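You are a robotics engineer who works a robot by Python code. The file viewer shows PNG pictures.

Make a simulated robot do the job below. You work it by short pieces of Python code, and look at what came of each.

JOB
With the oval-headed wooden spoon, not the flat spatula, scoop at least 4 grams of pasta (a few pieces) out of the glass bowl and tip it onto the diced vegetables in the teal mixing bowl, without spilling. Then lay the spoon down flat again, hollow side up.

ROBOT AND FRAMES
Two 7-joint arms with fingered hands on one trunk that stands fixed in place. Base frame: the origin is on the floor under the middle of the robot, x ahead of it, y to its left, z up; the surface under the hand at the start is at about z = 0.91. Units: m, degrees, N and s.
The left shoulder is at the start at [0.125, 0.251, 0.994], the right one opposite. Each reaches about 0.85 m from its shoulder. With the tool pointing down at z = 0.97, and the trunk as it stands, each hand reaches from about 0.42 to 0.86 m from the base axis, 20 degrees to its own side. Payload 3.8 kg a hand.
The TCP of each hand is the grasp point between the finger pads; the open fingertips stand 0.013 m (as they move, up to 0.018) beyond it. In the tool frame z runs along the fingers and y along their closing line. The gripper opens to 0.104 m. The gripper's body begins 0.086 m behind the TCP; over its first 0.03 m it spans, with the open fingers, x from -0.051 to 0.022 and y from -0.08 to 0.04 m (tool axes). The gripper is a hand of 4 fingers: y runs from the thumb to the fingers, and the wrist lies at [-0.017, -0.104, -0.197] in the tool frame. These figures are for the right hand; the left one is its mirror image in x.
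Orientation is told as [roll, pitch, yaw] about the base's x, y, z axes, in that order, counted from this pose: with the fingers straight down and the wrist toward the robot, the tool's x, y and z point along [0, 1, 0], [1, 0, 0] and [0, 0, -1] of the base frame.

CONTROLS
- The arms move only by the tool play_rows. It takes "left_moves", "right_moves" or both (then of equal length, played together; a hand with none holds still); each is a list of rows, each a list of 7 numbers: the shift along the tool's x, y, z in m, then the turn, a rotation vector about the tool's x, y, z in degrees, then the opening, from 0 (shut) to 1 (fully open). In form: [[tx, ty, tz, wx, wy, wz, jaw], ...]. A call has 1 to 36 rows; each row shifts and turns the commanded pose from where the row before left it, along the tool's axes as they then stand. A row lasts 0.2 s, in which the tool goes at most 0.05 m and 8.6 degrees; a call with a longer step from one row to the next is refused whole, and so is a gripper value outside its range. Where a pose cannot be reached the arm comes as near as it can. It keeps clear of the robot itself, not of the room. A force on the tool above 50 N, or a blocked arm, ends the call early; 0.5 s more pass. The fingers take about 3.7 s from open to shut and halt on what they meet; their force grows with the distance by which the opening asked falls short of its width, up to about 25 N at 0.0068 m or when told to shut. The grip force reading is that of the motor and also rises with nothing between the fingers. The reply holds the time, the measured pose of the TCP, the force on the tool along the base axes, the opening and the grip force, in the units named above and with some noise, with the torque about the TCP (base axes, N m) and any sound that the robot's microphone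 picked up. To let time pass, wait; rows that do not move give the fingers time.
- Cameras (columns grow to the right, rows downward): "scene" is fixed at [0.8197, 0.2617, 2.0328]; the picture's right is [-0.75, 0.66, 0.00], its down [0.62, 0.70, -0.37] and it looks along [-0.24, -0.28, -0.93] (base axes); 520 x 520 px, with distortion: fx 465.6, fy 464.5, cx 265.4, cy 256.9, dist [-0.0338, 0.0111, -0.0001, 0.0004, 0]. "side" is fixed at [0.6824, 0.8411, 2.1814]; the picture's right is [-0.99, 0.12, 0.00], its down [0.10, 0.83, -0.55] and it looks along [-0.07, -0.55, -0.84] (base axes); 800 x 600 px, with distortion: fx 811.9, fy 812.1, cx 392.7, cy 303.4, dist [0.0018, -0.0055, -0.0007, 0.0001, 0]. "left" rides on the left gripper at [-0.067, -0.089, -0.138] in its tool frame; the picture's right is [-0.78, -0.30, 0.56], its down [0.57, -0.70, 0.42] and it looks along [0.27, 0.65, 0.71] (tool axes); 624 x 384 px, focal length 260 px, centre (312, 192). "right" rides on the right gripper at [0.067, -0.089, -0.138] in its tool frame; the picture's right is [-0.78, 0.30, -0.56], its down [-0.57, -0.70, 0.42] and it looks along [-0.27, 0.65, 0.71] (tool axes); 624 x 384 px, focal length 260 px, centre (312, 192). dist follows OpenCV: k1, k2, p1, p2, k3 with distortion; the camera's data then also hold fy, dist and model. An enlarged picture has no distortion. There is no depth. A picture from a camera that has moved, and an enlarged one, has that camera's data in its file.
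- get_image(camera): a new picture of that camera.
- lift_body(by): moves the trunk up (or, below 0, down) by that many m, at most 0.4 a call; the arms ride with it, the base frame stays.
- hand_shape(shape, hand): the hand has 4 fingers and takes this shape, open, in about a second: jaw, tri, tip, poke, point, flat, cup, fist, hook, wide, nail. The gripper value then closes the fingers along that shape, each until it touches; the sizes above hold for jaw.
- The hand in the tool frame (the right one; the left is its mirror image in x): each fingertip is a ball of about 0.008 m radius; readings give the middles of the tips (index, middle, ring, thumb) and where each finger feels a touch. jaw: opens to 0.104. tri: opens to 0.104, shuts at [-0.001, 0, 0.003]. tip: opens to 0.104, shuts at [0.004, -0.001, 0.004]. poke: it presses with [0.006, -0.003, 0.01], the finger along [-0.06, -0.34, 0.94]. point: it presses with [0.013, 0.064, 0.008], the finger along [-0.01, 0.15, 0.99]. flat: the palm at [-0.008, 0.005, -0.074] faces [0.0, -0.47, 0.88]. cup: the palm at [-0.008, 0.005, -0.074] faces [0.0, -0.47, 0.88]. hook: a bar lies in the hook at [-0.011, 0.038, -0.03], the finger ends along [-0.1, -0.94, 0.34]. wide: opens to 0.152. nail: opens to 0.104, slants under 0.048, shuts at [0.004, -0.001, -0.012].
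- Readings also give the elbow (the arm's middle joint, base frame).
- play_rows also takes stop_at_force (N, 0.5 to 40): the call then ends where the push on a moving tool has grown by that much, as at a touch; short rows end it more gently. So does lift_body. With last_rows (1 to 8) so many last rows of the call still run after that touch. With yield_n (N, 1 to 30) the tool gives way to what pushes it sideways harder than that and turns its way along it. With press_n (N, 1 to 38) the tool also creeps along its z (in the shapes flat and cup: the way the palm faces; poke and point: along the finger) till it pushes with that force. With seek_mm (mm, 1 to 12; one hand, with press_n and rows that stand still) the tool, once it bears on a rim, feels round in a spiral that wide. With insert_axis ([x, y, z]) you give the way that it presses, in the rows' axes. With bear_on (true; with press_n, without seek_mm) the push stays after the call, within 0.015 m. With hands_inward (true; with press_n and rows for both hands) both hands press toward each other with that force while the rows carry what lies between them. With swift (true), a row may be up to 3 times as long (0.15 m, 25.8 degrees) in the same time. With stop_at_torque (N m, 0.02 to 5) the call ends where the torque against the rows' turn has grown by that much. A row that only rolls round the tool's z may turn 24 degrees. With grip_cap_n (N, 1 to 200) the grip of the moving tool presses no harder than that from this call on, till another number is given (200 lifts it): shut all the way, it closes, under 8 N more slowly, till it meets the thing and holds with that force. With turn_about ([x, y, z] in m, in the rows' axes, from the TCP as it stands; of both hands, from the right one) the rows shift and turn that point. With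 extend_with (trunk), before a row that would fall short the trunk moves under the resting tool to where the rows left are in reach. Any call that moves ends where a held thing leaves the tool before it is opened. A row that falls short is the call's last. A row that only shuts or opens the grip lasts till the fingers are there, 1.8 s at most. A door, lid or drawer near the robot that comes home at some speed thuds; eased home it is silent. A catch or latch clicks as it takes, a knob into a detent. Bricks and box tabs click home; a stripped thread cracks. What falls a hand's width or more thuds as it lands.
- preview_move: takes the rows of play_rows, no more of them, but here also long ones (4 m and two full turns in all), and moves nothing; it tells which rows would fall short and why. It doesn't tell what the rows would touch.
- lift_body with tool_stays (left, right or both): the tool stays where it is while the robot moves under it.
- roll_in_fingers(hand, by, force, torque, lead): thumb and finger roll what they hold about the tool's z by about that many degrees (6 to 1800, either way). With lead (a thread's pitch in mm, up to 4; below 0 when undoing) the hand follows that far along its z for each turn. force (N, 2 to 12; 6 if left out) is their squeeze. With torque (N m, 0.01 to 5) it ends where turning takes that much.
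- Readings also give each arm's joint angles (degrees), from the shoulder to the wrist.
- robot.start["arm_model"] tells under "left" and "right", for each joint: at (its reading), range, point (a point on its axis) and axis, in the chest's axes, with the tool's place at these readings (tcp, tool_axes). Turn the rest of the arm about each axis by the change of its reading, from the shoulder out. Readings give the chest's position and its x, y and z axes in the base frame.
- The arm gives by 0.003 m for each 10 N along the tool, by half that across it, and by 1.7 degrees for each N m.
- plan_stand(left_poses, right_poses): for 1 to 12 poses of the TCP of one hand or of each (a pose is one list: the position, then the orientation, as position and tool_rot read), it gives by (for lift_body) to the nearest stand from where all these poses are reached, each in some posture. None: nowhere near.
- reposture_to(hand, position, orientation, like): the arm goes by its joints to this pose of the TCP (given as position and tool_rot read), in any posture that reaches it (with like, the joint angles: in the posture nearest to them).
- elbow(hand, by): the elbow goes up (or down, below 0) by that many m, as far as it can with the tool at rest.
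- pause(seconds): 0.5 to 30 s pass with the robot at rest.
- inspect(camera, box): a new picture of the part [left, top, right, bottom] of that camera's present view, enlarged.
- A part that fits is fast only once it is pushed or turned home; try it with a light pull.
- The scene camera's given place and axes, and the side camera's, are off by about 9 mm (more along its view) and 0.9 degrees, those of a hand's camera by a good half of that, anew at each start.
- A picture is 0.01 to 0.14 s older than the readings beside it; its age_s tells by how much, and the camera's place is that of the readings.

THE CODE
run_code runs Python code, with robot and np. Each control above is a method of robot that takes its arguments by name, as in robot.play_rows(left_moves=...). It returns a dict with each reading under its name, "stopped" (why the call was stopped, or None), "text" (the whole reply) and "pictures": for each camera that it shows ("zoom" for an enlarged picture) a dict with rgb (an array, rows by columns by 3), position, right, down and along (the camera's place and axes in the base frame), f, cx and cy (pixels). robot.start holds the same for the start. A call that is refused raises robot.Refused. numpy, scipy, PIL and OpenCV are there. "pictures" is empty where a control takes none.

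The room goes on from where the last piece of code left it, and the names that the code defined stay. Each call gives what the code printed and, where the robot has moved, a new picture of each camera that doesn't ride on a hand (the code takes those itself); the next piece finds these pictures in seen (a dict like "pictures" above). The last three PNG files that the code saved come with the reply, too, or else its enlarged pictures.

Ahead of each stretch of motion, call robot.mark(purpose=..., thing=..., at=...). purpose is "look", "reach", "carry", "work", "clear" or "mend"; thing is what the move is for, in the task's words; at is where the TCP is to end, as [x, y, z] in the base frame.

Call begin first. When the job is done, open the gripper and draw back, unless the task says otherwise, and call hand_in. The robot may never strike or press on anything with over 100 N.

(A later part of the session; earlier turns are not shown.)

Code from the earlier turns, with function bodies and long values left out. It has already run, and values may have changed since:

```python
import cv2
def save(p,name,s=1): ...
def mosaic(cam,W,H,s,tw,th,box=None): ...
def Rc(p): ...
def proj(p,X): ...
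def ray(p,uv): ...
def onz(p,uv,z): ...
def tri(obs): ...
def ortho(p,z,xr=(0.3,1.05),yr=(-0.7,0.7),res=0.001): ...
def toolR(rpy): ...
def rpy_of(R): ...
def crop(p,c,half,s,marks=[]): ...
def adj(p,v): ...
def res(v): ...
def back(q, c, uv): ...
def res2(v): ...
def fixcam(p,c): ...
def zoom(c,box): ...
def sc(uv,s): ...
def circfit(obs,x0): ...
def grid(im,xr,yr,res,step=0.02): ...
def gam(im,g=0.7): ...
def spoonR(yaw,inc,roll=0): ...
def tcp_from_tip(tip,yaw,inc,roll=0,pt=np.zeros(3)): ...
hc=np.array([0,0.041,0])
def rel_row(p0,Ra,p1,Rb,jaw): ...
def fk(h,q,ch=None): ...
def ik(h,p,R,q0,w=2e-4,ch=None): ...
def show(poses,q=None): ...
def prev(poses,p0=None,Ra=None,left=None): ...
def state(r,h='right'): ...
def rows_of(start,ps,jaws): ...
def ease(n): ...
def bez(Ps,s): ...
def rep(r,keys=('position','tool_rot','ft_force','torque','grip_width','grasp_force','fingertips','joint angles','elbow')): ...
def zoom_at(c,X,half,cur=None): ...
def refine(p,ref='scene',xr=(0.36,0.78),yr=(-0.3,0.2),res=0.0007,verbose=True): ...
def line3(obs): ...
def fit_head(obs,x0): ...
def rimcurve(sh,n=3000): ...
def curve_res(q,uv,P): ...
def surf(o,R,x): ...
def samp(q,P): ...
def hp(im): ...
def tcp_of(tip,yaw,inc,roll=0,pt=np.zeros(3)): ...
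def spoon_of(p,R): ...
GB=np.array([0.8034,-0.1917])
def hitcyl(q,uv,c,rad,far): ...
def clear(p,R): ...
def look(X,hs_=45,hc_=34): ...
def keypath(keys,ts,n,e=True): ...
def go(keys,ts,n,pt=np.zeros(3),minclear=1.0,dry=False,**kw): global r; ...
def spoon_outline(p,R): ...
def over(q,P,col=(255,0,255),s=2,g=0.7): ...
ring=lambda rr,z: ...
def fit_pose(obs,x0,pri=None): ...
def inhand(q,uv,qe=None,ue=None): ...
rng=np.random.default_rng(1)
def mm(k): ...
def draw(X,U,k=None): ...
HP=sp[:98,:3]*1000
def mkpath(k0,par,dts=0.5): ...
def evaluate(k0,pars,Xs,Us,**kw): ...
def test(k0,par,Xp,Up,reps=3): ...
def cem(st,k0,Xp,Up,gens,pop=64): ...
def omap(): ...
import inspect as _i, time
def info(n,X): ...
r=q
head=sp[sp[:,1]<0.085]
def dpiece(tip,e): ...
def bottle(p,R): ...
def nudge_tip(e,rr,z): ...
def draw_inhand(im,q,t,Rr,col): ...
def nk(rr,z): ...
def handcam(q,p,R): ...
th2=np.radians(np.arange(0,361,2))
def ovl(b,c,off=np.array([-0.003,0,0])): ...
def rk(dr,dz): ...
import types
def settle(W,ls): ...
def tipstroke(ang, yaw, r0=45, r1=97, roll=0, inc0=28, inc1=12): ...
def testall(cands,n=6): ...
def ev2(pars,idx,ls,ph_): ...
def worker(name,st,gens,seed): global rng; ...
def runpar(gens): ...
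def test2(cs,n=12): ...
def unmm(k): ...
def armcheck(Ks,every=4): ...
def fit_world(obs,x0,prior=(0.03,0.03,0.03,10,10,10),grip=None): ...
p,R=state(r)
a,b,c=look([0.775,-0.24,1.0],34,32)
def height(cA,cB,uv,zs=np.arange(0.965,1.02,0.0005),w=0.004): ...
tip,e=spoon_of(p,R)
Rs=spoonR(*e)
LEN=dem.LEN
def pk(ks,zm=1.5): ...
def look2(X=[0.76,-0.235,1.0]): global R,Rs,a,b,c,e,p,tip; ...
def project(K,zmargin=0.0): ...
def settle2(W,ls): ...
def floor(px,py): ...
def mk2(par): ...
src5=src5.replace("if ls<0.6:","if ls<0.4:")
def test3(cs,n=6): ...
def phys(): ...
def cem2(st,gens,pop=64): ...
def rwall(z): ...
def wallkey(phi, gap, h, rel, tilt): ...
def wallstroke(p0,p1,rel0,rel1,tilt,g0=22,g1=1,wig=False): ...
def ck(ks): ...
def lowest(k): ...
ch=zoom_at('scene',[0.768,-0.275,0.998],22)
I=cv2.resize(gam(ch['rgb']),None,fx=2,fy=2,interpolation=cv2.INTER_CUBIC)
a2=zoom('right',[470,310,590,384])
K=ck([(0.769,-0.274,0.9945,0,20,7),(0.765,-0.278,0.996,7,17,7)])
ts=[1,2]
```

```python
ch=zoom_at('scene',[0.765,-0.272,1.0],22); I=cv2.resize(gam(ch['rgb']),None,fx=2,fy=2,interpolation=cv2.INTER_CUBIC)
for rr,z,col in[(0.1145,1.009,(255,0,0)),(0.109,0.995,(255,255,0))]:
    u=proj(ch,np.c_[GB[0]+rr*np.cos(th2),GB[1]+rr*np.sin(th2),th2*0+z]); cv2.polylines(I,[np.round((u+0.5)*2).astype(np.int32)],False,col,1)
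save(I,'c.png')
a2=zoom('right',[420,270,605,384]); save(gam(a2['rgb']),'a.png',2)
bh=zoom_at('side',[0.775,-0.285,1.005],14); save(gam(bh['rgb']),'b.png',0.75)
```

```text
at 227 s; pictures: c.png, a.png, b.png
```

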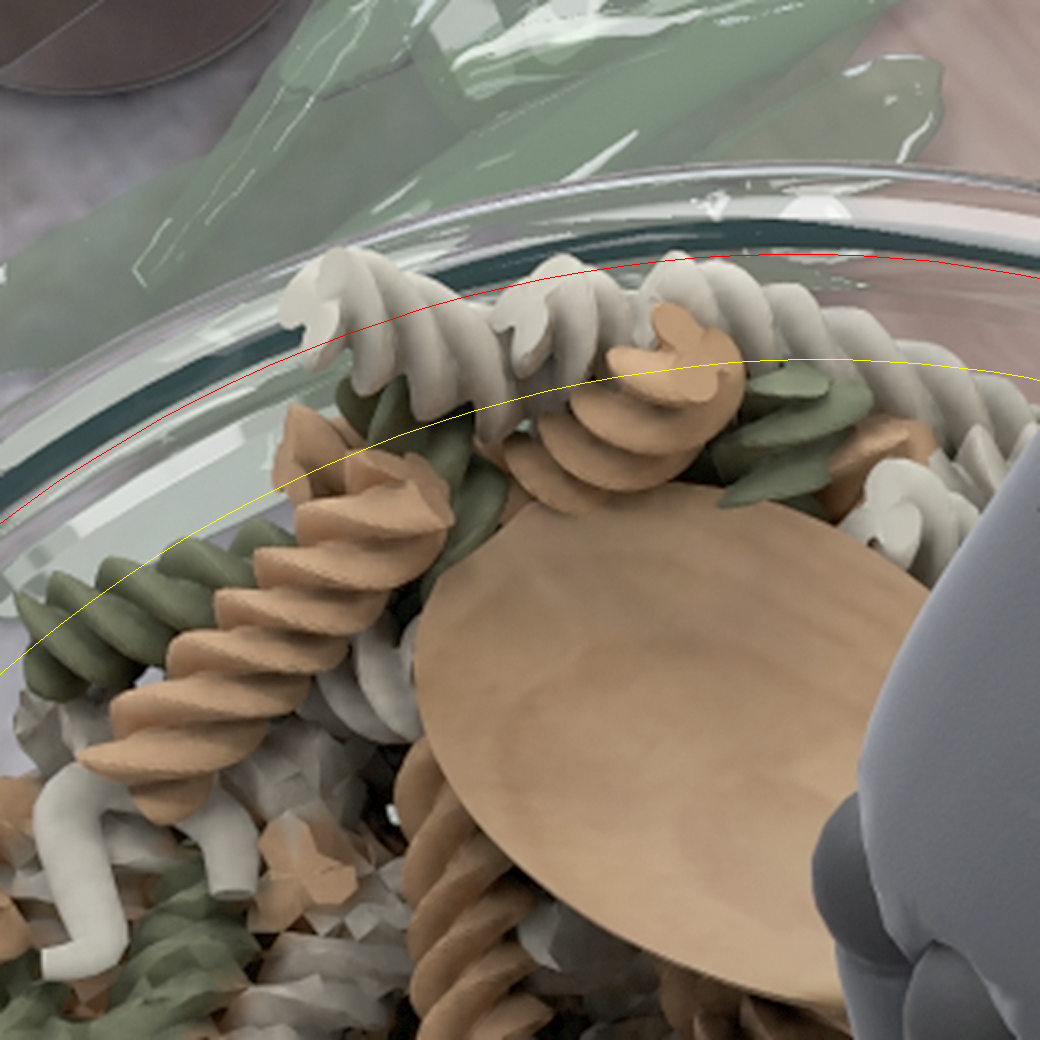

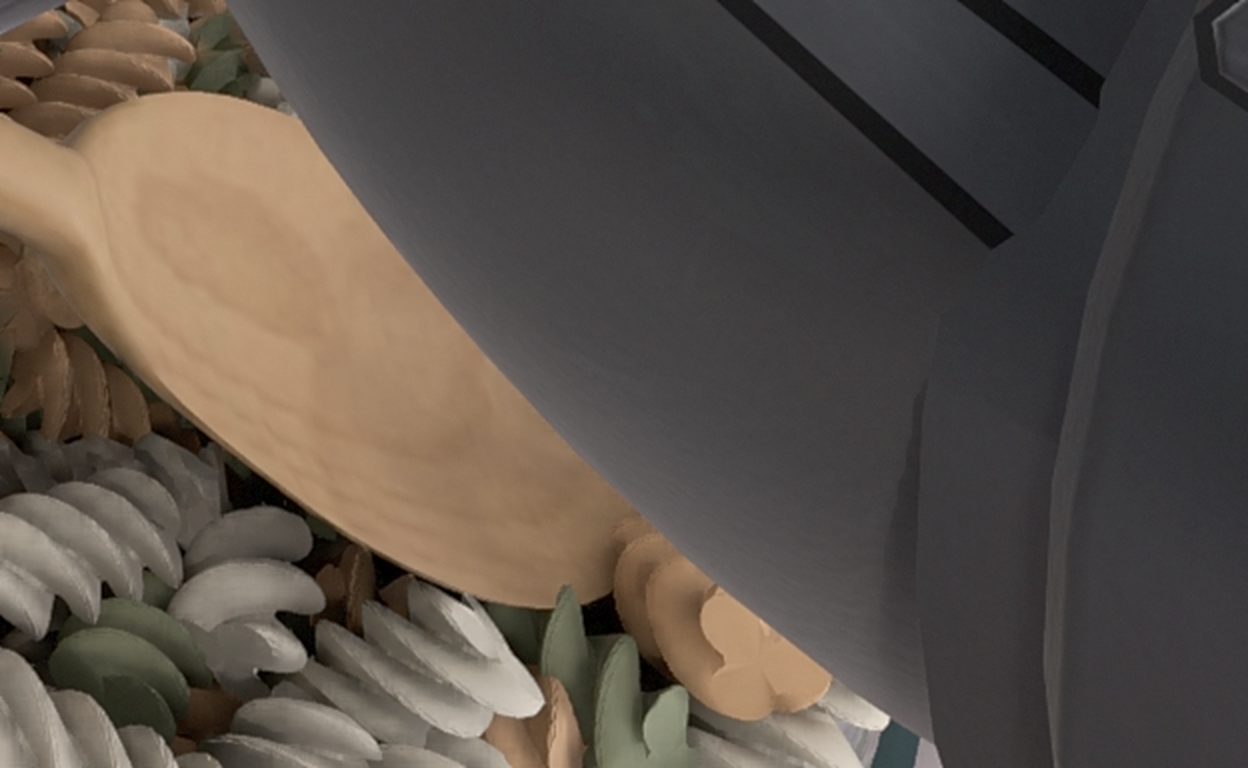

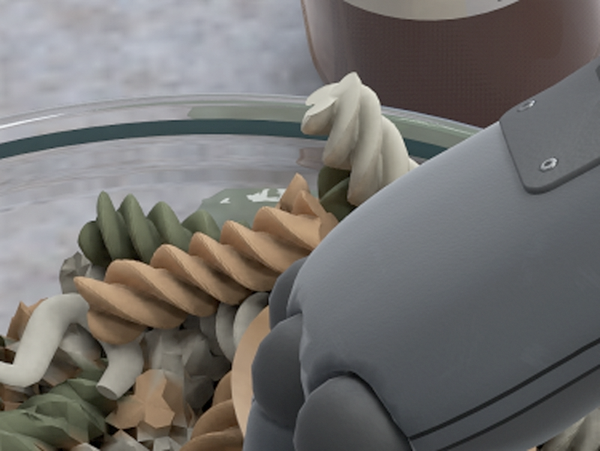

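```python
src6=src5.replace("def sim(","HPS=None\ndef sim(")
src6=src6.replace("            out=(np.hypot","            Q=O.T[:,None,:]+np.einsum('wij,pj->wpi',R.T.reshape(W,3,3),HPS); ar=np.arange(W); ib=(Q[...,2]-bed(Q[...,0],Q[...,1])[0]).argmin(1); iw=(np.hypot(Q[...,0],Q[...,1])-0.436*Q[...,2]-99*(Q[...,2]>111)).argmax(1); QB=HPS[ib].T; QW=HPS[iw].T\n            out=(np.hypot")
src6=src6.replace("        ax=R[[1,4,7]];","        R3=R.reshape(3,3,W); qb=O+(R3*QB).sum(1); qw=O+(R3*QW).sum(1); rw=np.hypot(qw[0],qw[1])+1e-3; fw=np.clip(rw+2.2-113.6-(qw[2]-105.5)*0.436,0,3)*(qw[2]<112)*F(2e6); FE=np.array([-fw*qw[0]/rw,-fw*qw[1]/rw,fw*0.436+np.maximum(bed(qb[0],qb[1])[0]+2-qb[2],0)*F(2e6)],F); DV+=FE*F(DT/25)\n        ax=R[[1,4,7]];")
src6=src6.replace("h=79+5*s*s*(3-2*s); g=5*6*s*(1-s)/45","h=79.5+3*s*s*(3-2*s); g=3*6*s*(1-s)/45")
dem=types.ModuleType('dem6'); exec(src6,dem.__dict__); dem6=dem
thh=np.linspace(0,2*np.pi,36,endpoint=False)
dem.HPS=np.vstack([np.c_[22.6*f*np.cos(thh),40.1*f*np.sin(thh),thh*0-2+7.0*(f*f-1)] for f in(1,0.88,0.7,0.45)]).astype(np.float32)
HP0=HP; HP=dem.HPS+[0,40.5,0]
def floor(px,py): return dem.bed(px,py)[0]-3
LENall=LEN
def few(W,N,ls,phi=-80):
    dem.LEN=np.array([43,36,30,43,26,36,40][:N],float)
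    slots=np.array([(92,0),(90,17),(90,-17),(77,9),(77,-9),(63,0),(62,16)][:N],float)*[1,1.25]
    u=np.array([np.cos(np.radians(phi)),np.sin(np.radians(phi))]); v=np.array([-u[1],u[0]])
    xy=slots[None,:,:1]*u+slots[None,:,1:]*v+rng.normal(size=(W,N,2))*2.5; X=np.dstack([xy,np.full((W,N),90.)])
    an=np.radians(phi+90+rng.normal(size=(W,N))*30); U=np.dstack([np.cos(an),np.sin(an),an*0]); fr=[lambda t:np.tile([0,0,300.,0,0,0],(len(t),1))]*W
    for it in range(12): X,U,_=dem.sim(X,U,fr,0.0012,mu=0.1,ls=ls)
    return dem.sim(X,U,fr,0.15,mu=0.9,roll=0.35,ls=ls)[:2]
def wpath(ks,dts=0.4):
    ks=[wallkey(*k) for k in ks]; l=ks[-1]; ks.append(np.array([l[0]*0.9,l[1]*0.9,140,l[3],0,0])); ts=np.arange(len(ks))*dts; return dem.path(ks,ts),ts[-1]
def micro(cs,N,n=6,P=[(0.55,dict(mu=0.8,mus=0.8,roll=0.38,th=2.1)),(0.7,dict(mu=0.95,mus=0.95,roll=0.35,th=2.1))]):
    tr={k:wpath(cs[k]) for k in cs}; T=max(t[1] for t in tr.values())+0.2; out={k:[] for k in cs}
    for ls,ph_ in P:
        X0,U0_=few(n,N,ls); X,U,s_=dem.sim(np.tile(X0,(len(cs),1,1)),np.tile(U0_,(len(cs),1,1)),[tr[k][0] for k in cs for _ in range(n)],T,ls=ls,**ph_)
        on=((X[...,2]>132)&(X[...,2]<200)).sum(1); rk=((np.hypot(X[...,0],X[...,1])>111)&(X[...,2]>108)&(X[...,2]<132)).sum(1)+s_.sum(1)
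        for j,k in enumerate(cs): sl=slice(j*n,j*n+n); out[k].append((on[sl].mean(),rk[sl].sum(),np.median(dem.PK[0,sl])))
    print('; '.join('%s %.1f/%d/%.0f'%(k,np.mean([o[0] for o in v]),sum(o[1] for o in v),np.mean([o[2] for o in v])) for k,v in out.items()))
cs={}
for rel in (0,45,80):
    for tl in (30,50):
        for nm,A in (('st',[0,0,0,0,0]),('fw',[-4,4,12,20,26]),('wg',[6,-6,6,-6,4])):
            cs['%d_%d%s'%(rel,tl,nm)]=[(-80+(A[0]*2 if nm=='fw' else 0),45,3,rel,tl),(-80+A[0],18,1,rel,tl),(-80+A[1],8,0,rel,tl),(-80+A[2],1,0,rel,tl),(-80+A[3],-1,2,rel,tl*0.6),(-80+A[4],-1,12,rel,8),(-80+A[4],3,26,rel,0)]
t0=time.time(); micro(cs,1); micro(cs,5); print(time.time()-t0)
```

```text
0_30st 0.3/2/6; 0_30fw 0.7/2/9; 0_30wg 1.0/0/7; 0_50st 0.4/2/5; 0_50fw 0.2/4/13; 0_50wg 0.2/2/9; 45_30st 0.4/7/13; 45_30fw 0.8/1/3; 45_30wg 1.0/0/3; 45_50st 0.4/5/11; 45_50fw 0.5/2/4; 45_50wg 0.8/0/4; 80_30st 0.2/5/14; 80_30fw 0.8/1/5; 80_30wg 1.0/0/4; 80_50st 0.0/12/12; 80_50fw 1.0/0/4; 80_50wg 1.0/0/3
0_30st 1.5/8/8; 0_30fw 1.2/3/19; 0_30wg 1.2/3/9; 0_50st 0.8/6/12; 0_50fw 0.8/4/19; 0_50wg 0.9/8/13; 45_30st 1.7/9/12; 45_30fw 1.2/2/7; 45_30wg 1.3/7/10; 45_50st 1.0/7/18; 45_50fw 1.0/8/7; 45_50wg 1.1/7/16; 80_30st 1.0/6/23; 80_30fw 1.3/5/13; 80_30wg 1.4/8/13; 80_50st 1.6/7/17; 80_50fw 1.3/7/13; 80_50wg 1.1/6/13
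28.704410791397095
at 227 s; pictures: none, as the robot has not moved
```

```python
def wig(phi,rel,tl,nh=8,amp=6,g0=24,g1=-1,tl1=None,hup=6,bob=0):
    tl1=tl if tl1 is None else tl1; ks=[(phi,g0+26,3,rel,tl)]
    for i in range(nh):
        s=i/(nh-1); ks.append((phi+amp*(-1)**i,g1+(g0-g1)*max(0,1-s*1.15)**1.4,bob*(i%2),rel,tl+(tl1-tl)*s))
    return ks+[(phi,1,hup,rel,8),(phi,14,hup+10,rel,2)]
def wpath(ks,dts=0.3):
    ks=[wallkey(*k) for k in ks]; l=ks[-1]; ks.append(np.array([l[0]*0.9,l[1]*0.9,140,l[3],0,0])); ts=np.arange(len(ks))*dts; return dem.path(ks,ts),ts[-1]
cs={}
for rel in (0,45,80):
    for tl in (20,35):
        for amp in (4,8):
            cs['%d_%d_a%d'%(rel,tl,amp)]=wig(-80,rel,tl,10,amp)
    cs['%d_50>20'%rel]=wig(-80,rel,50,10,6,tl1=20); cs['%d_bob'%rel]=wig(-80,rel,30,10,5,bob=8)
t0=time.time(); micro(cs,3); micro(cs,7); print(time.time()-t0)
```

```text
0_20_a4 0.8/0/8; 0_20_a8 0.7/0/7; 0_35_a4 0.9/0/6; 0_35_a8 0.7/1/9; 0_50>20 0.8/0/7; 0_bob 0.7/0/7; 45_20_a4 0.7/1/9; 45_20_a8 0.7/0/9; 45_35_a4 0.5/1/9; 45_35_a8 0.5/0/10; 45_50>20 0.6/0/8; 45_bob 0.3/0/7; 80_20_a4 0.0/0/14; 80_20_a8 0.2/0/13; 80_35_a4 0.1/0/14; 80_35_a8 0.1/0/14; 80_50>20 0.0/0/14; 80_bob 0.2/0/11
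0_20_a4 1.4/2/7; 0_20_a8 1.3/2/5; 0_35_a4 1.4/3/8; 0_35_a8 1.2/2/7; 0_50>20 1.2/4/8; 0_bob 1.0/2/9; 45_20_a4 1.8/2/7; 45_20_a8 1.8/2/8; 45_35_a4 1.3/2/7; 45_35_a8 1.3/2/9; 45_50>20 1.3/3/9; 45_bob 1.4/2/8; 80_20_a4 1.9/7/13; 80_20_a8 1.0/9/13; 80_35_a4 1.5/4/12; 80_35_a8 1.2/3/13; 80_50>20 1.9/1/12; 80_bob 1.4/3/12
42.66639184951782
at 227 s; pictures: none, as the robot has not moved
```

```python
qh=handcam(a2,p,R); qh['position']=qh['position']-[0.002,0,0]
X,er=tri([(bh,sc((322,105),0.75)),(ch,sc((312,315),2))]); info('7top'+str(er),X)
for n,ua,uc in [('st1 top',(765,655),(670,362)),('st1 lobe2',(650,590),(545,425)),('st1 lobe3',(622,550),(512,445)),('11 spike',(567,587),(720,503)),('15top',(478,628),(878,530)),('12top',(870,715),(530,290))]:
    X,er=tri([(qh,sc(ua,2)),(ch,sc(uc,2))]); info(n+str(er),X)
for n,uv in [('7a',(380,330)),('1a',(200,730)),('1m',(290,630)),('1b',(380,510))]:
    s_,X=height(ch,bh,sc(uv,2),zs=np.arange(0.985,1.03,0.0005),w=0.003); info(n+' %.2f'%s_,X)
obs=[(ch,sc([(417,680),(425,605),(445,570),(500,530),(700,485),(780,503),(860,542),(920,590),(432,770),(490,855),(580,918),(700,970),(820,1002)],2)),(qh,sc([(120,105),(190,92),(260,102),(140,372),(210,440),(290,500),(370,550),(450,590),(520,607),(590,600)],2))]
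xs3,er=fit_world(obs,np.r_[tip+[0.003,0,0.003],e],grip=p+R@[0,0,0.0015]-[0.002,0,0]); print(xs3,er,lowest(xs3+[0.002,0,0,0,0,0]))
```

```text
7top[0.0, 0.0] [ 0.77   -0.2978  1.0212] r=111.2 spoon [  3.4 -12.9  29.9]
st1 top[1.0, 1.0] [ 0.745  -0.2747  1.0146] r=101.5 spoon [-20.2  10.   18.7]
st1 lobe2[2.1, 2.1] [ 0.7588 -0.2837  0.9963] r=102.2 spoon [-9.4 -5.5  3. ]
st1 lobe3[3.1, 3.1] [ 0.763  -0.2835  0.9954] r=100.3 spoon [-5.4 -6.1  1.6]
11 spike[0.3, 0.3] [ 0.7498 -0.2635  1.0042] r=89.5 spoon [-15.6  17.    5. ]
15top[0.6, 0.6] [ 0.7396 -0.2498  1.0062] r=86.3 spoon [-24.3  31.8   3.7]
12top[0.8, 0.8] [ 0.7504 -0.2958  1.0041] r=116.8 spoon [-17.9 -13.7  14.8]
7a 0.80 [ 0.7659 -0.291   1.023 ] r=106.2 spoon [ 0.1 -5.5 29.9]
1a 0.95 [ 0.8037 -0.2788  1.0005] r=87.1 spoon [35.9 -4.9  1.6]
1m 0.96 [ 0.7907 -0.2798  1.0045] r=89.0 spoon [23.5 -3.1  6.8]
1b 0.95 [ 0.7767 -0.2813  1.011 ] r=93.5 spoon [10.2 -1.  14.6]
[ 0.7702 -0.2771  1.0001  8.357  15.3502  7.135 ] 2.659623091877151 [ 0.7644 -0.2682  0.9933]
at 227 s; pictures: none, as the robot has not moved
```

```python
q0=np.array(r['right_joint angles'])
for phi,yaw,inc,roll in [(-115,65,10,-60),(-115,65,10,-45),(-115,65,10,-30),(-115,65,25,-60),(-115,65,25,-45),(-115,85,25,-45),(-115,100,30,-35),(-115,120,35,-20),(-115,50,15,-45),(-100,80,15,-50)]:
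    u=np.array([np.cos(np.radians(phi)),np.sin(np.radians(phi))]); pr=tcp_of(np.r_[GB+u*0.112,1.015],yaw,inc,roll,pt=hc); best=None
    for qs in (q0,[140,50,-70,60,90,-90,-20],[160,70,-90,70,120,-100,-40],[130,70,-60,80,150,-80,-60]):
        q,ep,er=ik('right',*pr,np.array(qs,float))
        if best is None or ep+er*3<best[1]+best[2]*3-0.3: best=(q,ep,er)
    q,ep,er=best; J=fk('right',q)[2]; print((phi,yaw,inc,roll),pr[0].round(3),'err %.0f %.0f'%(ep,er),q.round().astype(int),'el',J[3].round(2),'wr',J[5].round(2))
```

```text
(-115, 65, 10, -60) [ 0.632 -0.239  1.04 ] err 25 9 [ 140    0 -147   27  144 -115  -50] el [ 0.41 -0.24  1.15] wr [ 0.69 -0.18  1.22]
(-115, 65, 10, -45) [ 0.631 -0.239  1.039] err 15 5 [ 138    3 -147   21  154 -115  -50] el [ 0.41 -0.25  1.14] wr [ 0.69 -0.23  1.24]
(-115, 65, 10, -30) [ 0.631 -0.239  1.038] err 4 1 [ 135    7 -138   15  156 -115  -50] el [ 0.42 -0.27  1.13] wr [ 0.69 -0.28  1.25]
(-115, 65, 25, -60) [ 0.642 -0.244  1.074] err 58 20 [ 143    4 -147   33  149 -115  -52] el [ 0.4  -0.26  1.17] wr [ 0.68 -0.2   1.24]
(-115, 65, 25, -45) [ 0.641 -0.244  1.074] err 50 15 [ 142    8 -147   27  161 -115  -48] el [ 0.4  -0.28  1.16] wr [ 0.68 -0.26  1.25]
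(-115, 85, 25, -45) [ 0.631 -0.286  1.074] err 42 15 [ 145    8 -147   35  150 -115  -71] el [ 0.39 -0.28  1.18] wr [ 0.68 -0.24  1.25]
(-115, 100, 30, -35) [ 0.639 -0.318  1.084] err 52 20 [ 147   12 -147   37  148 -115  -86] el [ 0.38 -0.3   1.18] wr [ 0.67 -0.27  1.26]
(-115, 120, 35, -20) [ 0.659 -0.353  1.093] err 69 30 [ 147   14 -147   39  143 -115 -106] el [ 0.38 -0.31  1.18] wr [ 0.67 -0.29  1.25]
(-115, 50, 15, -45) [ 0.652 -0.21   1.051] err 34 9 [ 136    3 -147   15  162 -115  -34] el [ 0.42 -0.25  1.13] wr [ 0.69 -0.24  1.25]
(-100, 80, 15, -50) [ 0.652 -0.282  1.051] err 32 10 [ 139    4 -147   24  144 -115  -70] el [ 0.41 -0.26  1.15] wr [ 0.69 -0.23  1.24]
at 227 s; pictures: none, as the robot has not moved
```

```python
K=ck([(0.778,-0.264,1.004,6,19,7),(0.806,-0.249,1.001,2,28,7),(0.812,-0.251,0.9865,0,32,7)]); ts=[1,2.1,3]
print([lowest(k) for k in K])
robot.mark(purpose='work',thing='pasta in the glass bowl',at=[float(x) for x in tcp_of(K[-1][:3],*K[-1][3:])[0]])
ps=go(K,ts,11,minclear=1); look2([0.785,-0.255,1.0])
```

```text
[array([ 0.7747, -0.2606,  0.9974]), array([ 0.8029, -0.2447,  0.995 ]), array([ 0.8091, -0.2464,  0.9808])]
clear [ 22.9 150.1  23.9 235.3]
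rows 11 max step 0.0175 m 3.61 deg
every row is in reach
stopped None clock 229.1
clock: 229.1
right_position: [0.8118, -0.0978, 1.079]
right_tool_rot: [39.7, -8.2, -6.4]
right_ft_force: [-1.0, 0.2, -0.1]
right_torque: [-0.03, 0.0, 0.05]
right_grip_width: 0.0048
right_grasp_force: 20.1
right_shape: jaw
right_fingertips: [[0.0078, 0.0097, 0.0041], [-0.0105, 0.0112, 0.0034], [-0.03, 0.0112, -0.0008], [0.0006, -0.0123, 0.0028]]
right_touch: [[0.0086, 0.0053, 0.0035], [-0.0108, 0.0052, 0.0023], [-0.0305, 0.0054, 0.0003], [0.0002, -0.006, 0.003]]
right_joint angles: [115.8, 19.0, -61.1, 51.1, 75.8, -61.8, 48.1]
right_elbow: [0.4303, -0.3321, 1.0618]
right joints allow a turn about the tool's z of: [40.0, -40.0]
trunk travel left (down, up): [-0.149, 0.607]
chest position: [0.1108, 0.0002, 0.9999]
(array([ 0.814 , -0.2511,  0.9867]), array([-0.1131, 31.9009,  7.0347]))
at 229 s; pictures: scene, side, a.png
```

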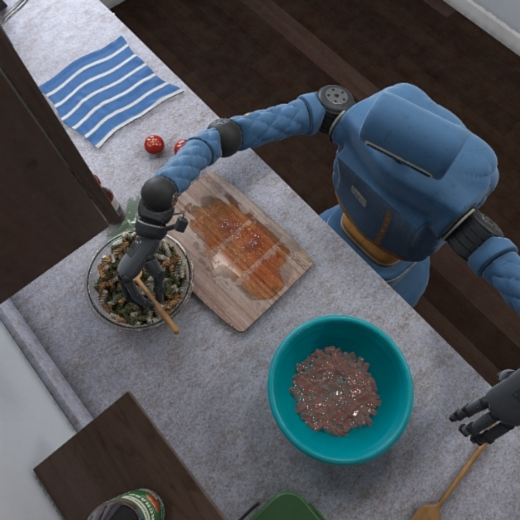

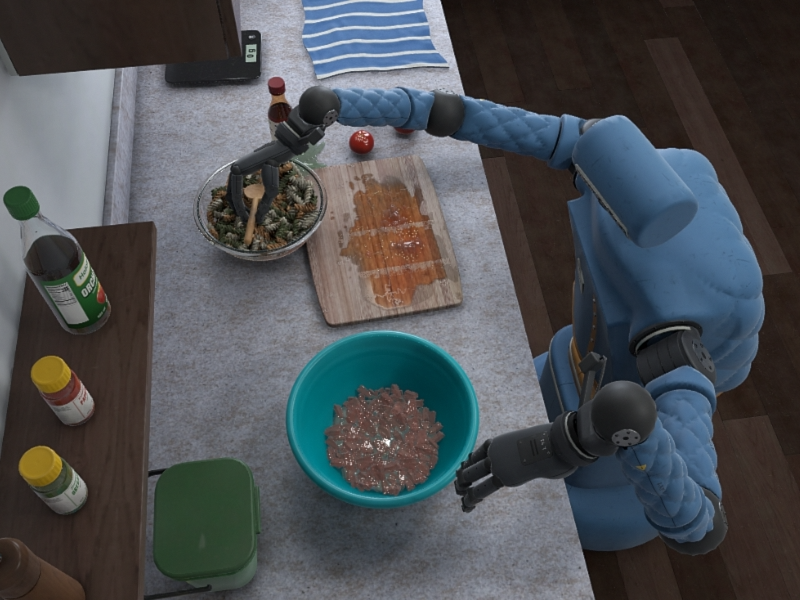

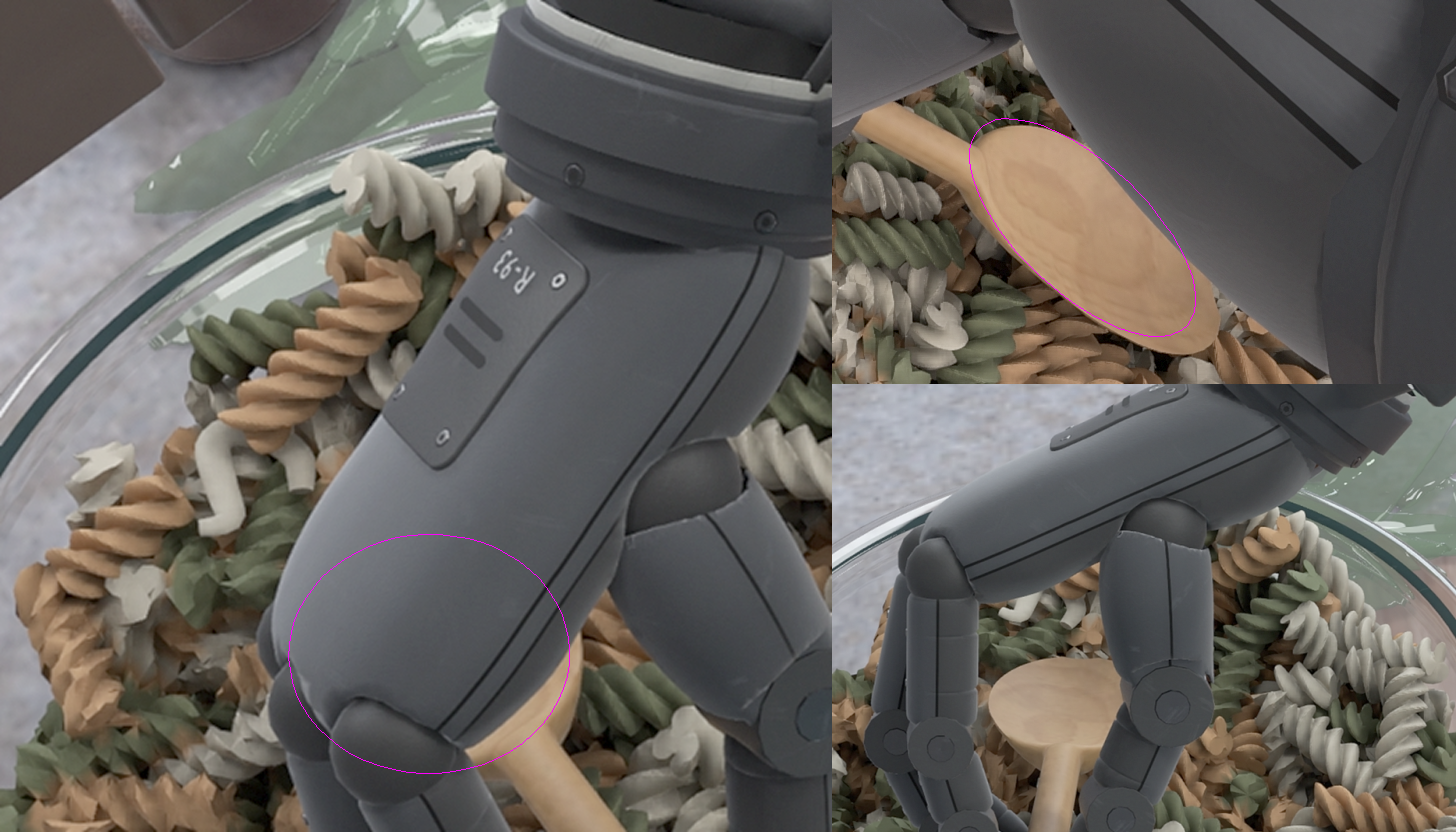

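```python
def fitnow(uva,uvc=None,uvb=None):
    qh=handcam(a,p,R); qh['position']=qh['position']-[0.002,0,0]; obs=[(qh,np.array(uva,float)-[832,0])]
    if uvc is not None: obs.append((c,sc(uvc,1.6)))
    if uvb is not None: obs.append((b,sc(np.array(uvb,float)-[832,384],0.78)))
    x,er=fit_world(obs,np.r_[tip,e],grip=p+R@[0,0,0.0015]-[0.002,0,0]); print('true',x.round(4),round(er,1),'lowest',lowest(x+[0.002,0,0,0,0,0])); return x
xt=fitnow([(1030,126),(1070,138),(1100,159),(1212,285),(1219,320),(1205,347),(1175,356),(1135,343),(1090,315),(1045,281),(1005,235)],[(581,650),(578,690),(555,735)],[(990,700),(1000,675),(1030,661),(1070,657),(1110,662)])
```

```text
true [ 0.8055 -0.2522  0.9923 -3.274  29.2007  4.7403] 6.0 lowest [ 0.8026 -0.2477  0.9865]
at 229 s; pictures: none, as the robot has not moved
```

```python
K=ck([(0.807,-0.264,0.9905,3,28,7),(0.801,-0.279,0.991,8,23,7)]); ts=[1,2]
robot.mark(purpose='work',thing='pasta in the glass bowl',at=[float(x) for x in tcp_of(K[-1][:3],*K[-1][3:])[0]])
ps=go(K,ts,9,minclear=1,stop_at_force=4); look2([0.785,-0.262,1.0])
```

```text
clear [ 31.7 181.5  44.6 257.2]
rows 9 max step 0.0066 m 1.76 deg
every row is in reach
stopped None clock 231.9
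clock: 231.9
right_position: [0.7763, -0.1151, 1.059]
right_tool_rot: [30.6, -8.8, 3.2]
right_ft_force: [-0.3, 0.8, 0.0]
right_torque: [0.02, 0.01, -0.03]
right_grip_width: 0.0048
right_grasp_force: 20.1
right_shape: jaw
right_fingertips: [[0.0078, 0.0097, 0.0041], [-0.0105, 0.0112, 0.0034], [-0.03, 0.0112, -0.0008], [0.0006, -0.0123, 0.0028]]
right_touch: [[0.0077, 0.0049, 0.0047], [-0.0109, 0.0047, 0.003], [-0.0302, 0.0055, 0.0003], [0.0004, -0.0057, 0.0035]]
right_joint angles: [114.2, 24.5, -60.8, 60.3, 78.3, -67.5, 39.8]
right_elbow: [0.4219, -0.3591, 1.0515]
right joints allow a turn about the tool's z of: [60.0, -50.0]
trunk travel left (down, up): [-0.149, 0.607]
chest position: [0.1107, 0.0003, 0.9999]
(array([ 0.8018, -0.279 ,  0.9918]), array([ 7.9972, 22.8852,  6.7272]))
at 232 s; pictures: scene, side, a.png
```

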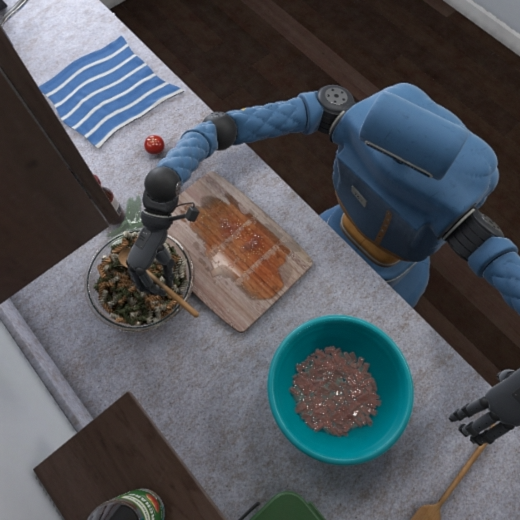

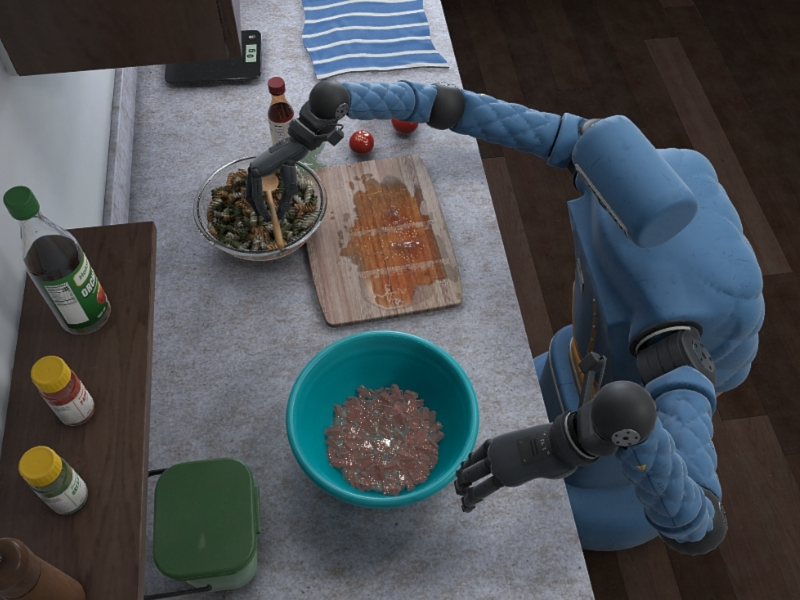

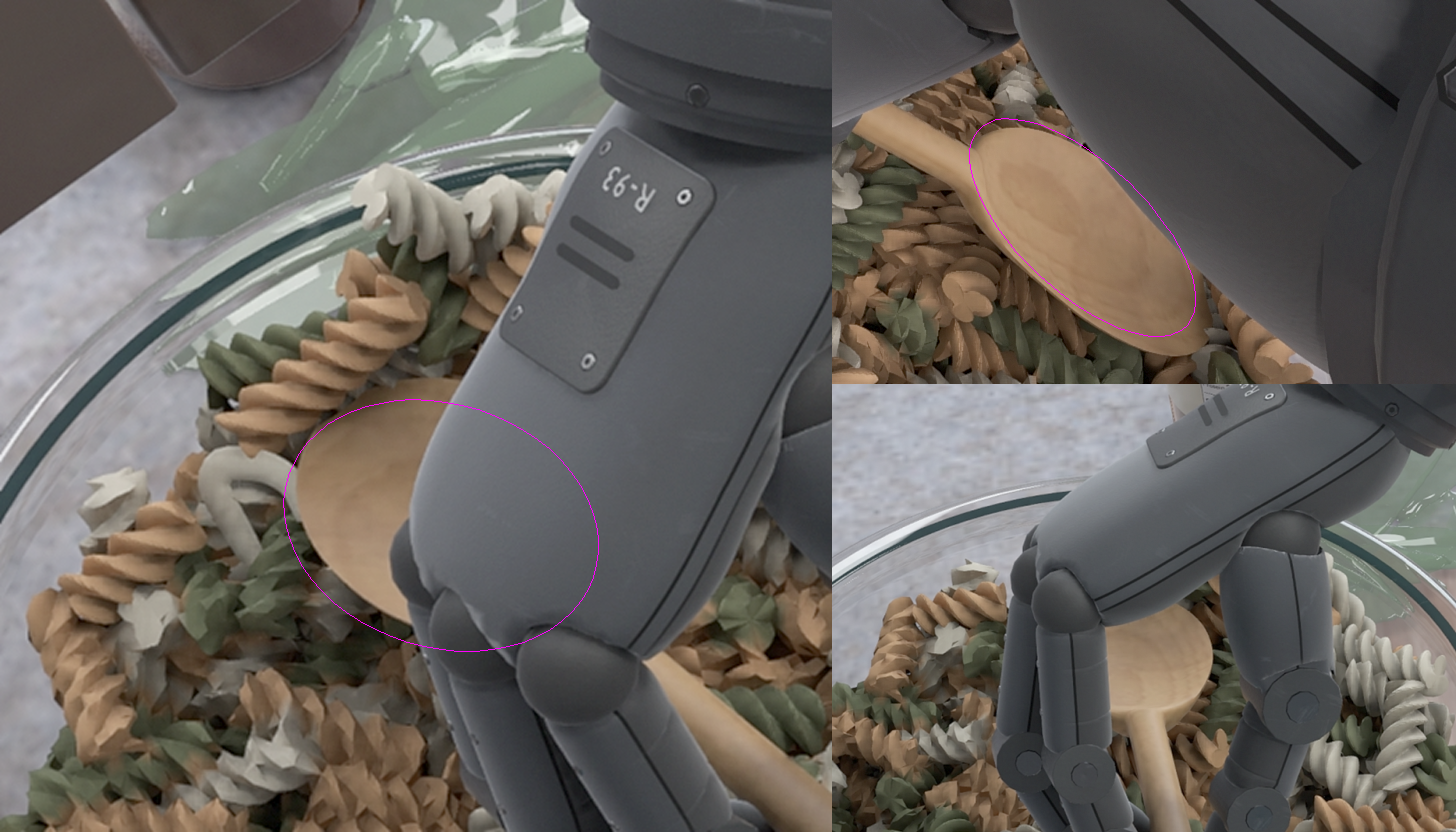

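```python
xt=fitnow([(1020,128),(1060,137),(1095,160),(1200,285),(1208,325),(1195,349),(1168,357),(1130,344),(1085,317),(1040,282),(1000,240)],[(297,470),(310,430),(350,398),(400,380),(450,378),(305,525),(345,582),(400,620)],[(1185,612),(1207,635),(1212,660),(1200,688)])
K=ck([(0.807,-0.282,0.9905,10,23,6),(0.799,-0.286,0.9905,10,23,6),(0.804,-0.289,0.991,13,22,6)]); ts=[1,2.1,3]
robot.mark(purpose='work',thing='pasta in the glass bowl',at=[float(x) for x in tcp_of(K[-1][:3],*K[-1][3:])[0]])
ps=go(K,ts,9,minclear=1,stop_at_force=4); look2([0.785,-0.262,1.0])
```

```text
true [ 0.7947 -0.2805  0.9928  5.8878 22.3996  5.8063] 2.2 lowest [ 0.7913 -0.2769  0.9865]
clear [ 22.3 181.7  45.3 260.5]
rows 9 max step 0.0046 m 1.32 deg
every row is in reach
stopped None clock 234.4
clock: 234.4
right_position: [0.7657, -0.1283, 1.0546]
right_tool_rot: [30.2, -8.1, 8.3]
right_ft_force: [-0.7, 0.1, -0.1]
right_torque: [-0.02, -0.03, 0.01]
right_grip_width: 0.0049
right_grasp_force: 20.1
right_shape: jaw
right_fingertips: [[0.0078, 0.0097, 0.0041], [-0.0105, 0.0112, 0.0034], [-0.03, 0.0112, -0.0008], [0.0006, -0.0123, 0.0028]]
right_touch: [[0.0081, 0.0046, 0.0044], [-0.0111, 0.0054, 0.003], [-0.0291, 0.0053, 0.0002], [0.0003, -0.0062, 0.0027]]
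right_joint angles: [114.4, 26.5, -60.9, 59.9, 84.4, -68.5, 32.6]
right_elbow: [0.42, -0.3712, 1.051]
right joints allow a turn about the tool's z of: [60.0, -40.0]
trunk travel left (down, up): [-0.149, 0.607]
chest position: [0.1106, 0.0004, 0.9989]
(array([ 0.8048, -0.2899,  0.9884]), array([12.733 , 22.5472,  5.9363]))
at 235 s; pictures: scene, side, a.png
```

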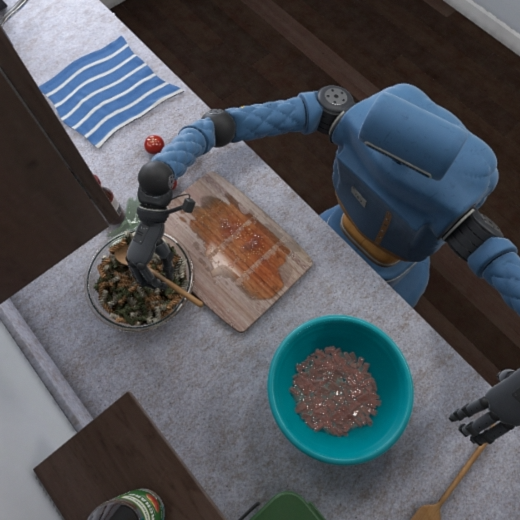

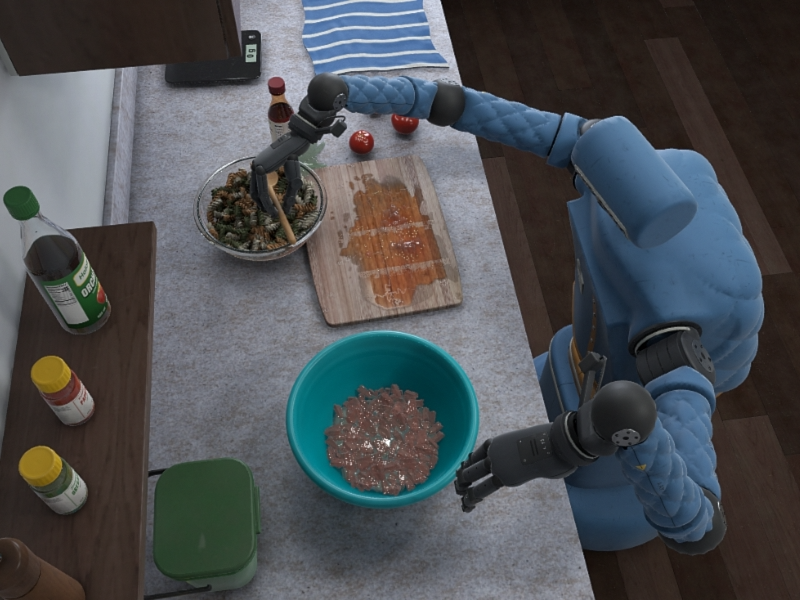

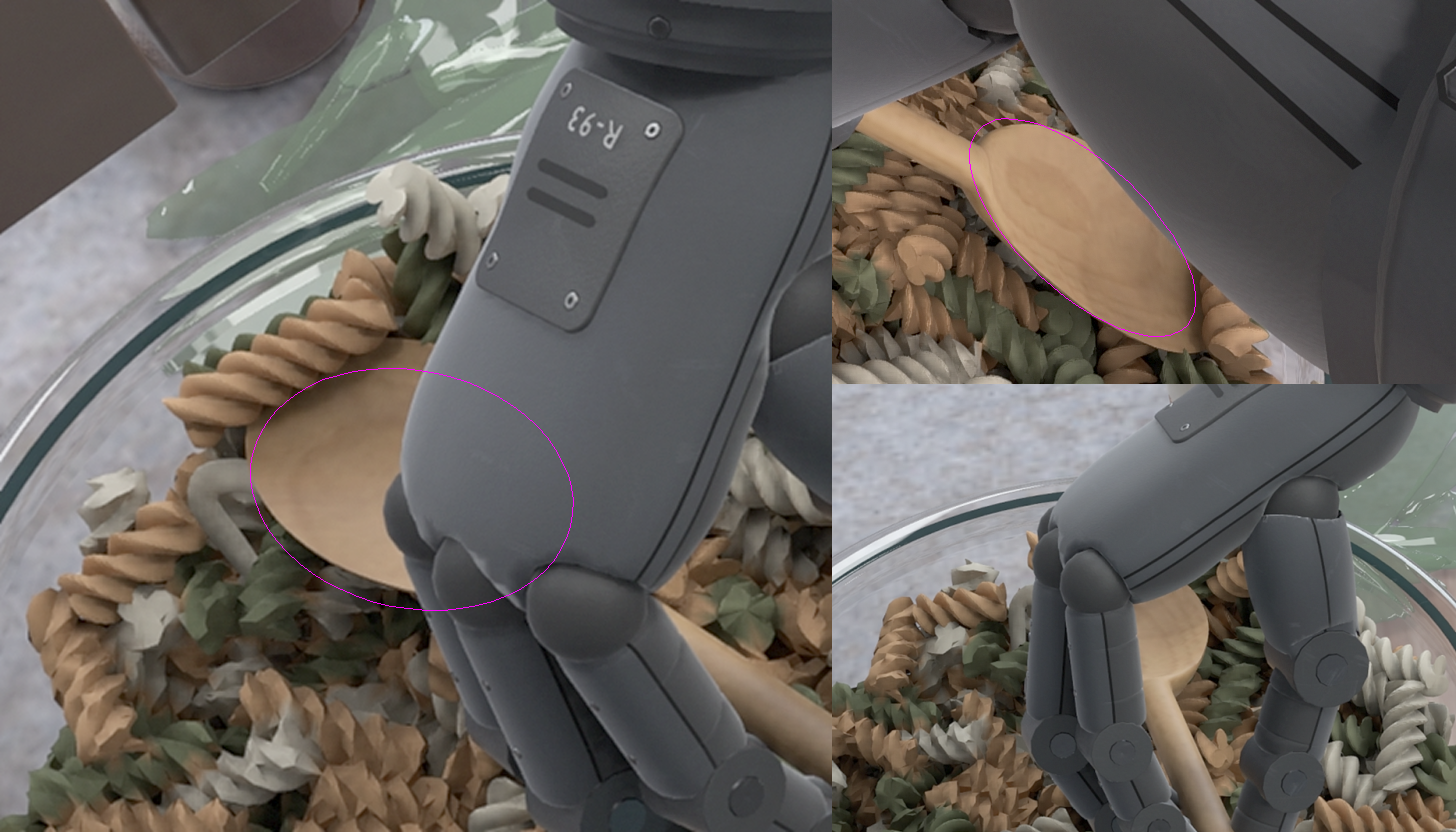

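```python
xt=fitnow([(1020,124),(1060,130),(1095,152),(1195,351),(1165,350),(1125,335),(1085,309),(1040,272),(1005,230)],[(247,435),(255,480),(290,530),(345,567),(400,588),(425,340)],[(1185,590),(1203,607),(1208,632),(1200,660)])
ch=zoom_at('scene',[0.79,-0.285,1.0],16); I=cv2.resize(gam(ch['rgb']),None,fx=1.5,fy=1.5,interpolation=cv2.INTER_CUBIC)
for rr,z,col in[(0.1145,1.009,(255,0,0)),(0.109,0.995,(255,255,0))]:
    u=proj(ch,np.c_[GB[0]+rr*np.cos(th2),GB[1]+rr*np.sin(th2),th2*0+z]); cv2.polylines(I,[np.round((u+0.5)*1.5).astype(np.int32)],False,col,1)
a2=zoom('right',[480,320,584,384]); A=np.zeros((780,624,3),np.uint8); A[:384]=gam(a2['rgb'])
bh=zoom_at('side',[0.81,-0.29,1.0],14); A[390:,:520]=cv2.resize(gam(bh['rgb']),(520,390))
save(np.hstack([I,A]),'c.png')
```

```text
true [ 0.799  -0.2936  0.9918 10.821  21.0777  5.4072] 2.0 lowest [ 0.7953 -0.2904  0.9854]
at 238 s; pictures: c.png
```

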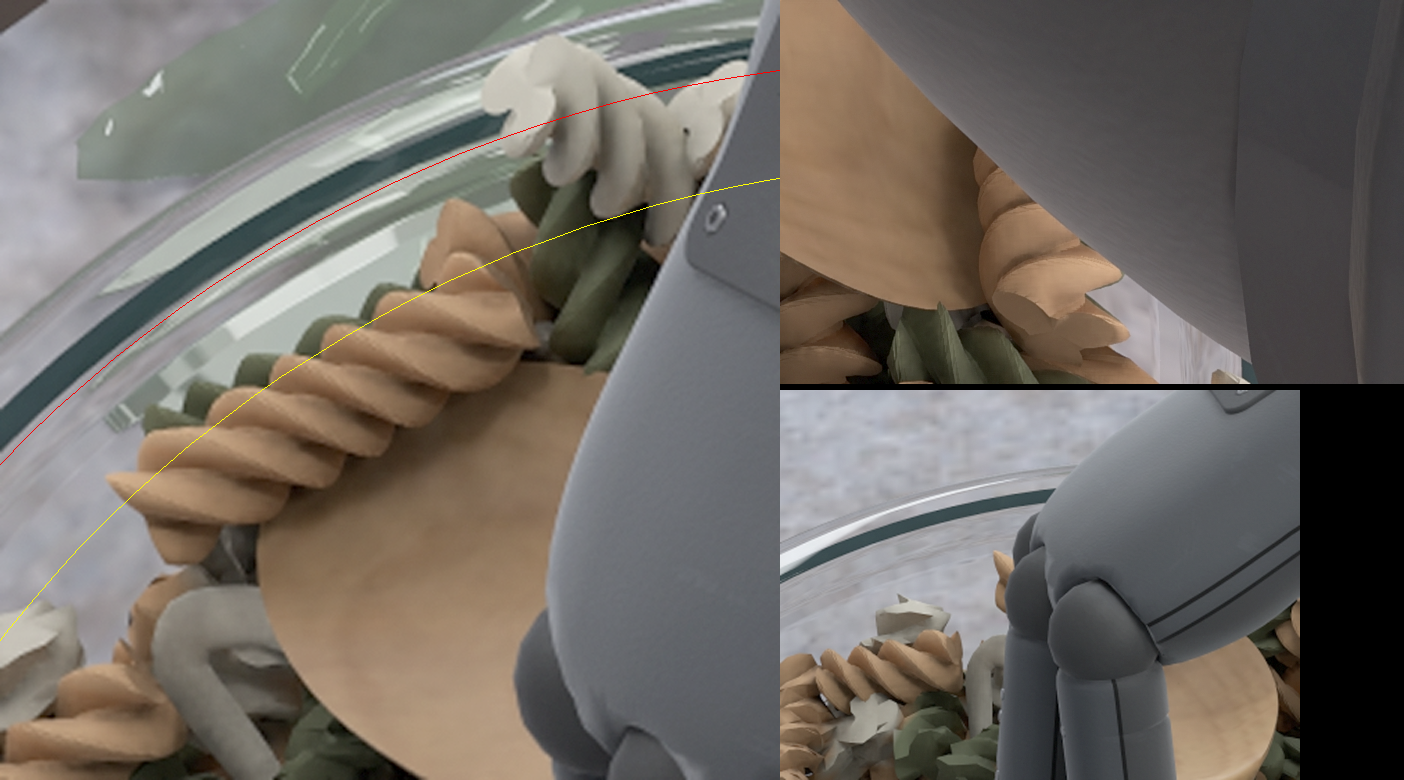

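```python
qh=handcam(a2,p,R); qh['position']=qh['position']-[0.002,0,0]; tip0,Rs0=tip,Rs; tip,Rs=xt[:3],spoonR(*xt[3:])
for n,ua,uc in [('1 inner spike',(215,293),(536,346)),('1 outer spike',(342,277),(462,256)),('6 spike',(349,333),(452,200))]:
    X,er=tri([(qh,ua),(ch,sc(uc,1.5))]); info(n+str(er),X)
X,er=tri([(bh,sc((997-780,552-390),0.65)),(ch,sc((107,478),1.5))]); info('1 far spike'+str(er),X)
for z in (0.998,1.002): info('1 centre',onz(ch,sc((328,400),1.5),z)[0])
tip,Rs=tip0,Rs0
```

```text
1 inner spike[0.7, 0.7] [ 0.778  -0.2826  1.0032] r=94.4 spoon [-18.1  17.8   7.1]
1 outer spike[0.3, 0.3] [ 0.7785 -0.2884  1.0164] r=99.8 spoon [-17.2  17.2  21.4]
6 spike[2.0, 2.0] [ 0.7761 -0.2947  1.011 ] r=106.5 spoon [-21.1   9.9  18.8]
1 far spike[0.3, 0.3] [ 0.8193 -0.2967  1.0064] r=106.2 spoon [20.8 -1.2 14.2]
1 centre [ 0.7975 -0.2936  0.998 ] r=102.1 spoon [-1.   2.4  5.8]
1 centre [ 0.7976 -0.2915  1.002 ] r=99.9 spoon [-0.2  5.8  8.7]
at 238 s; pictures: none, as the robot has not moved
```

```python
K=ck([(0.809,-0.291,0.992,16,18,5),(0.802,-0.2935,0.995,18,14,4),(0.807,-0.2955,0.998,22,10.5,3)]); ts=[1,2.1,3]
robot.mark(purpose='work',thing='pasta in the glass bowl',at=[float(x) for x in tcp_of(K[-1][:3],*K[-1][3:])[0]])
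ps=go(K,ts,9,minclear=1,stop_at_force=4); look2([0.785,-0.262,1.0])
```

```text
clear [ 11.3 162.7  18.5 258. ]
rows 9 max step 0.0068 m 2.02 deg
every row is in reach
stopped None clock 240.4
clock: 240.4
right_position: [0.7424, -0.1333, 1.0277]
right_tool_rot: [17.8, -6.0, 20.3]
right_ft_force: [0.4, 0.5, 0.0]
right_torque: [0.0, 0.01, 0.02]
right_grip_width: 0.0052
right_grasp_force: 20.1
right_shape: jaw
right_fingertips: [[0.0078, 0.0097, 0.0041], [-0.0112, 0.0094, 0.0043], [-0.03, 0.0112, -0.0008], [0.0006, -0.0123, 0.0028]]
right_touch: [[0.0083, 0.0047, 0.0043], [-0.011, 0.005, 0.0034], [-0.0295, 0.0042, 0.0004], [-0.0001, -0.0062, 0.0029]]
right_joint angles: [114.8, 26.4, -62.4, 61.7, 85.2, -75.0, 20.1]
right_elbow: [0.4187, -0.3684, 1.0514]
right joints allow a turn about the tool's z of: [80.0, -40.0]
trunk travel left (down, up): [-0.149, 0.607]
chest position: [0.1106, 0.0003, 0.9989]
(array([ 0.812 , -0.2955,  0.9979]), array([22.378 , 10.3765,  3.0354]))
at 241 s; pictures: scene, side, a.png
```

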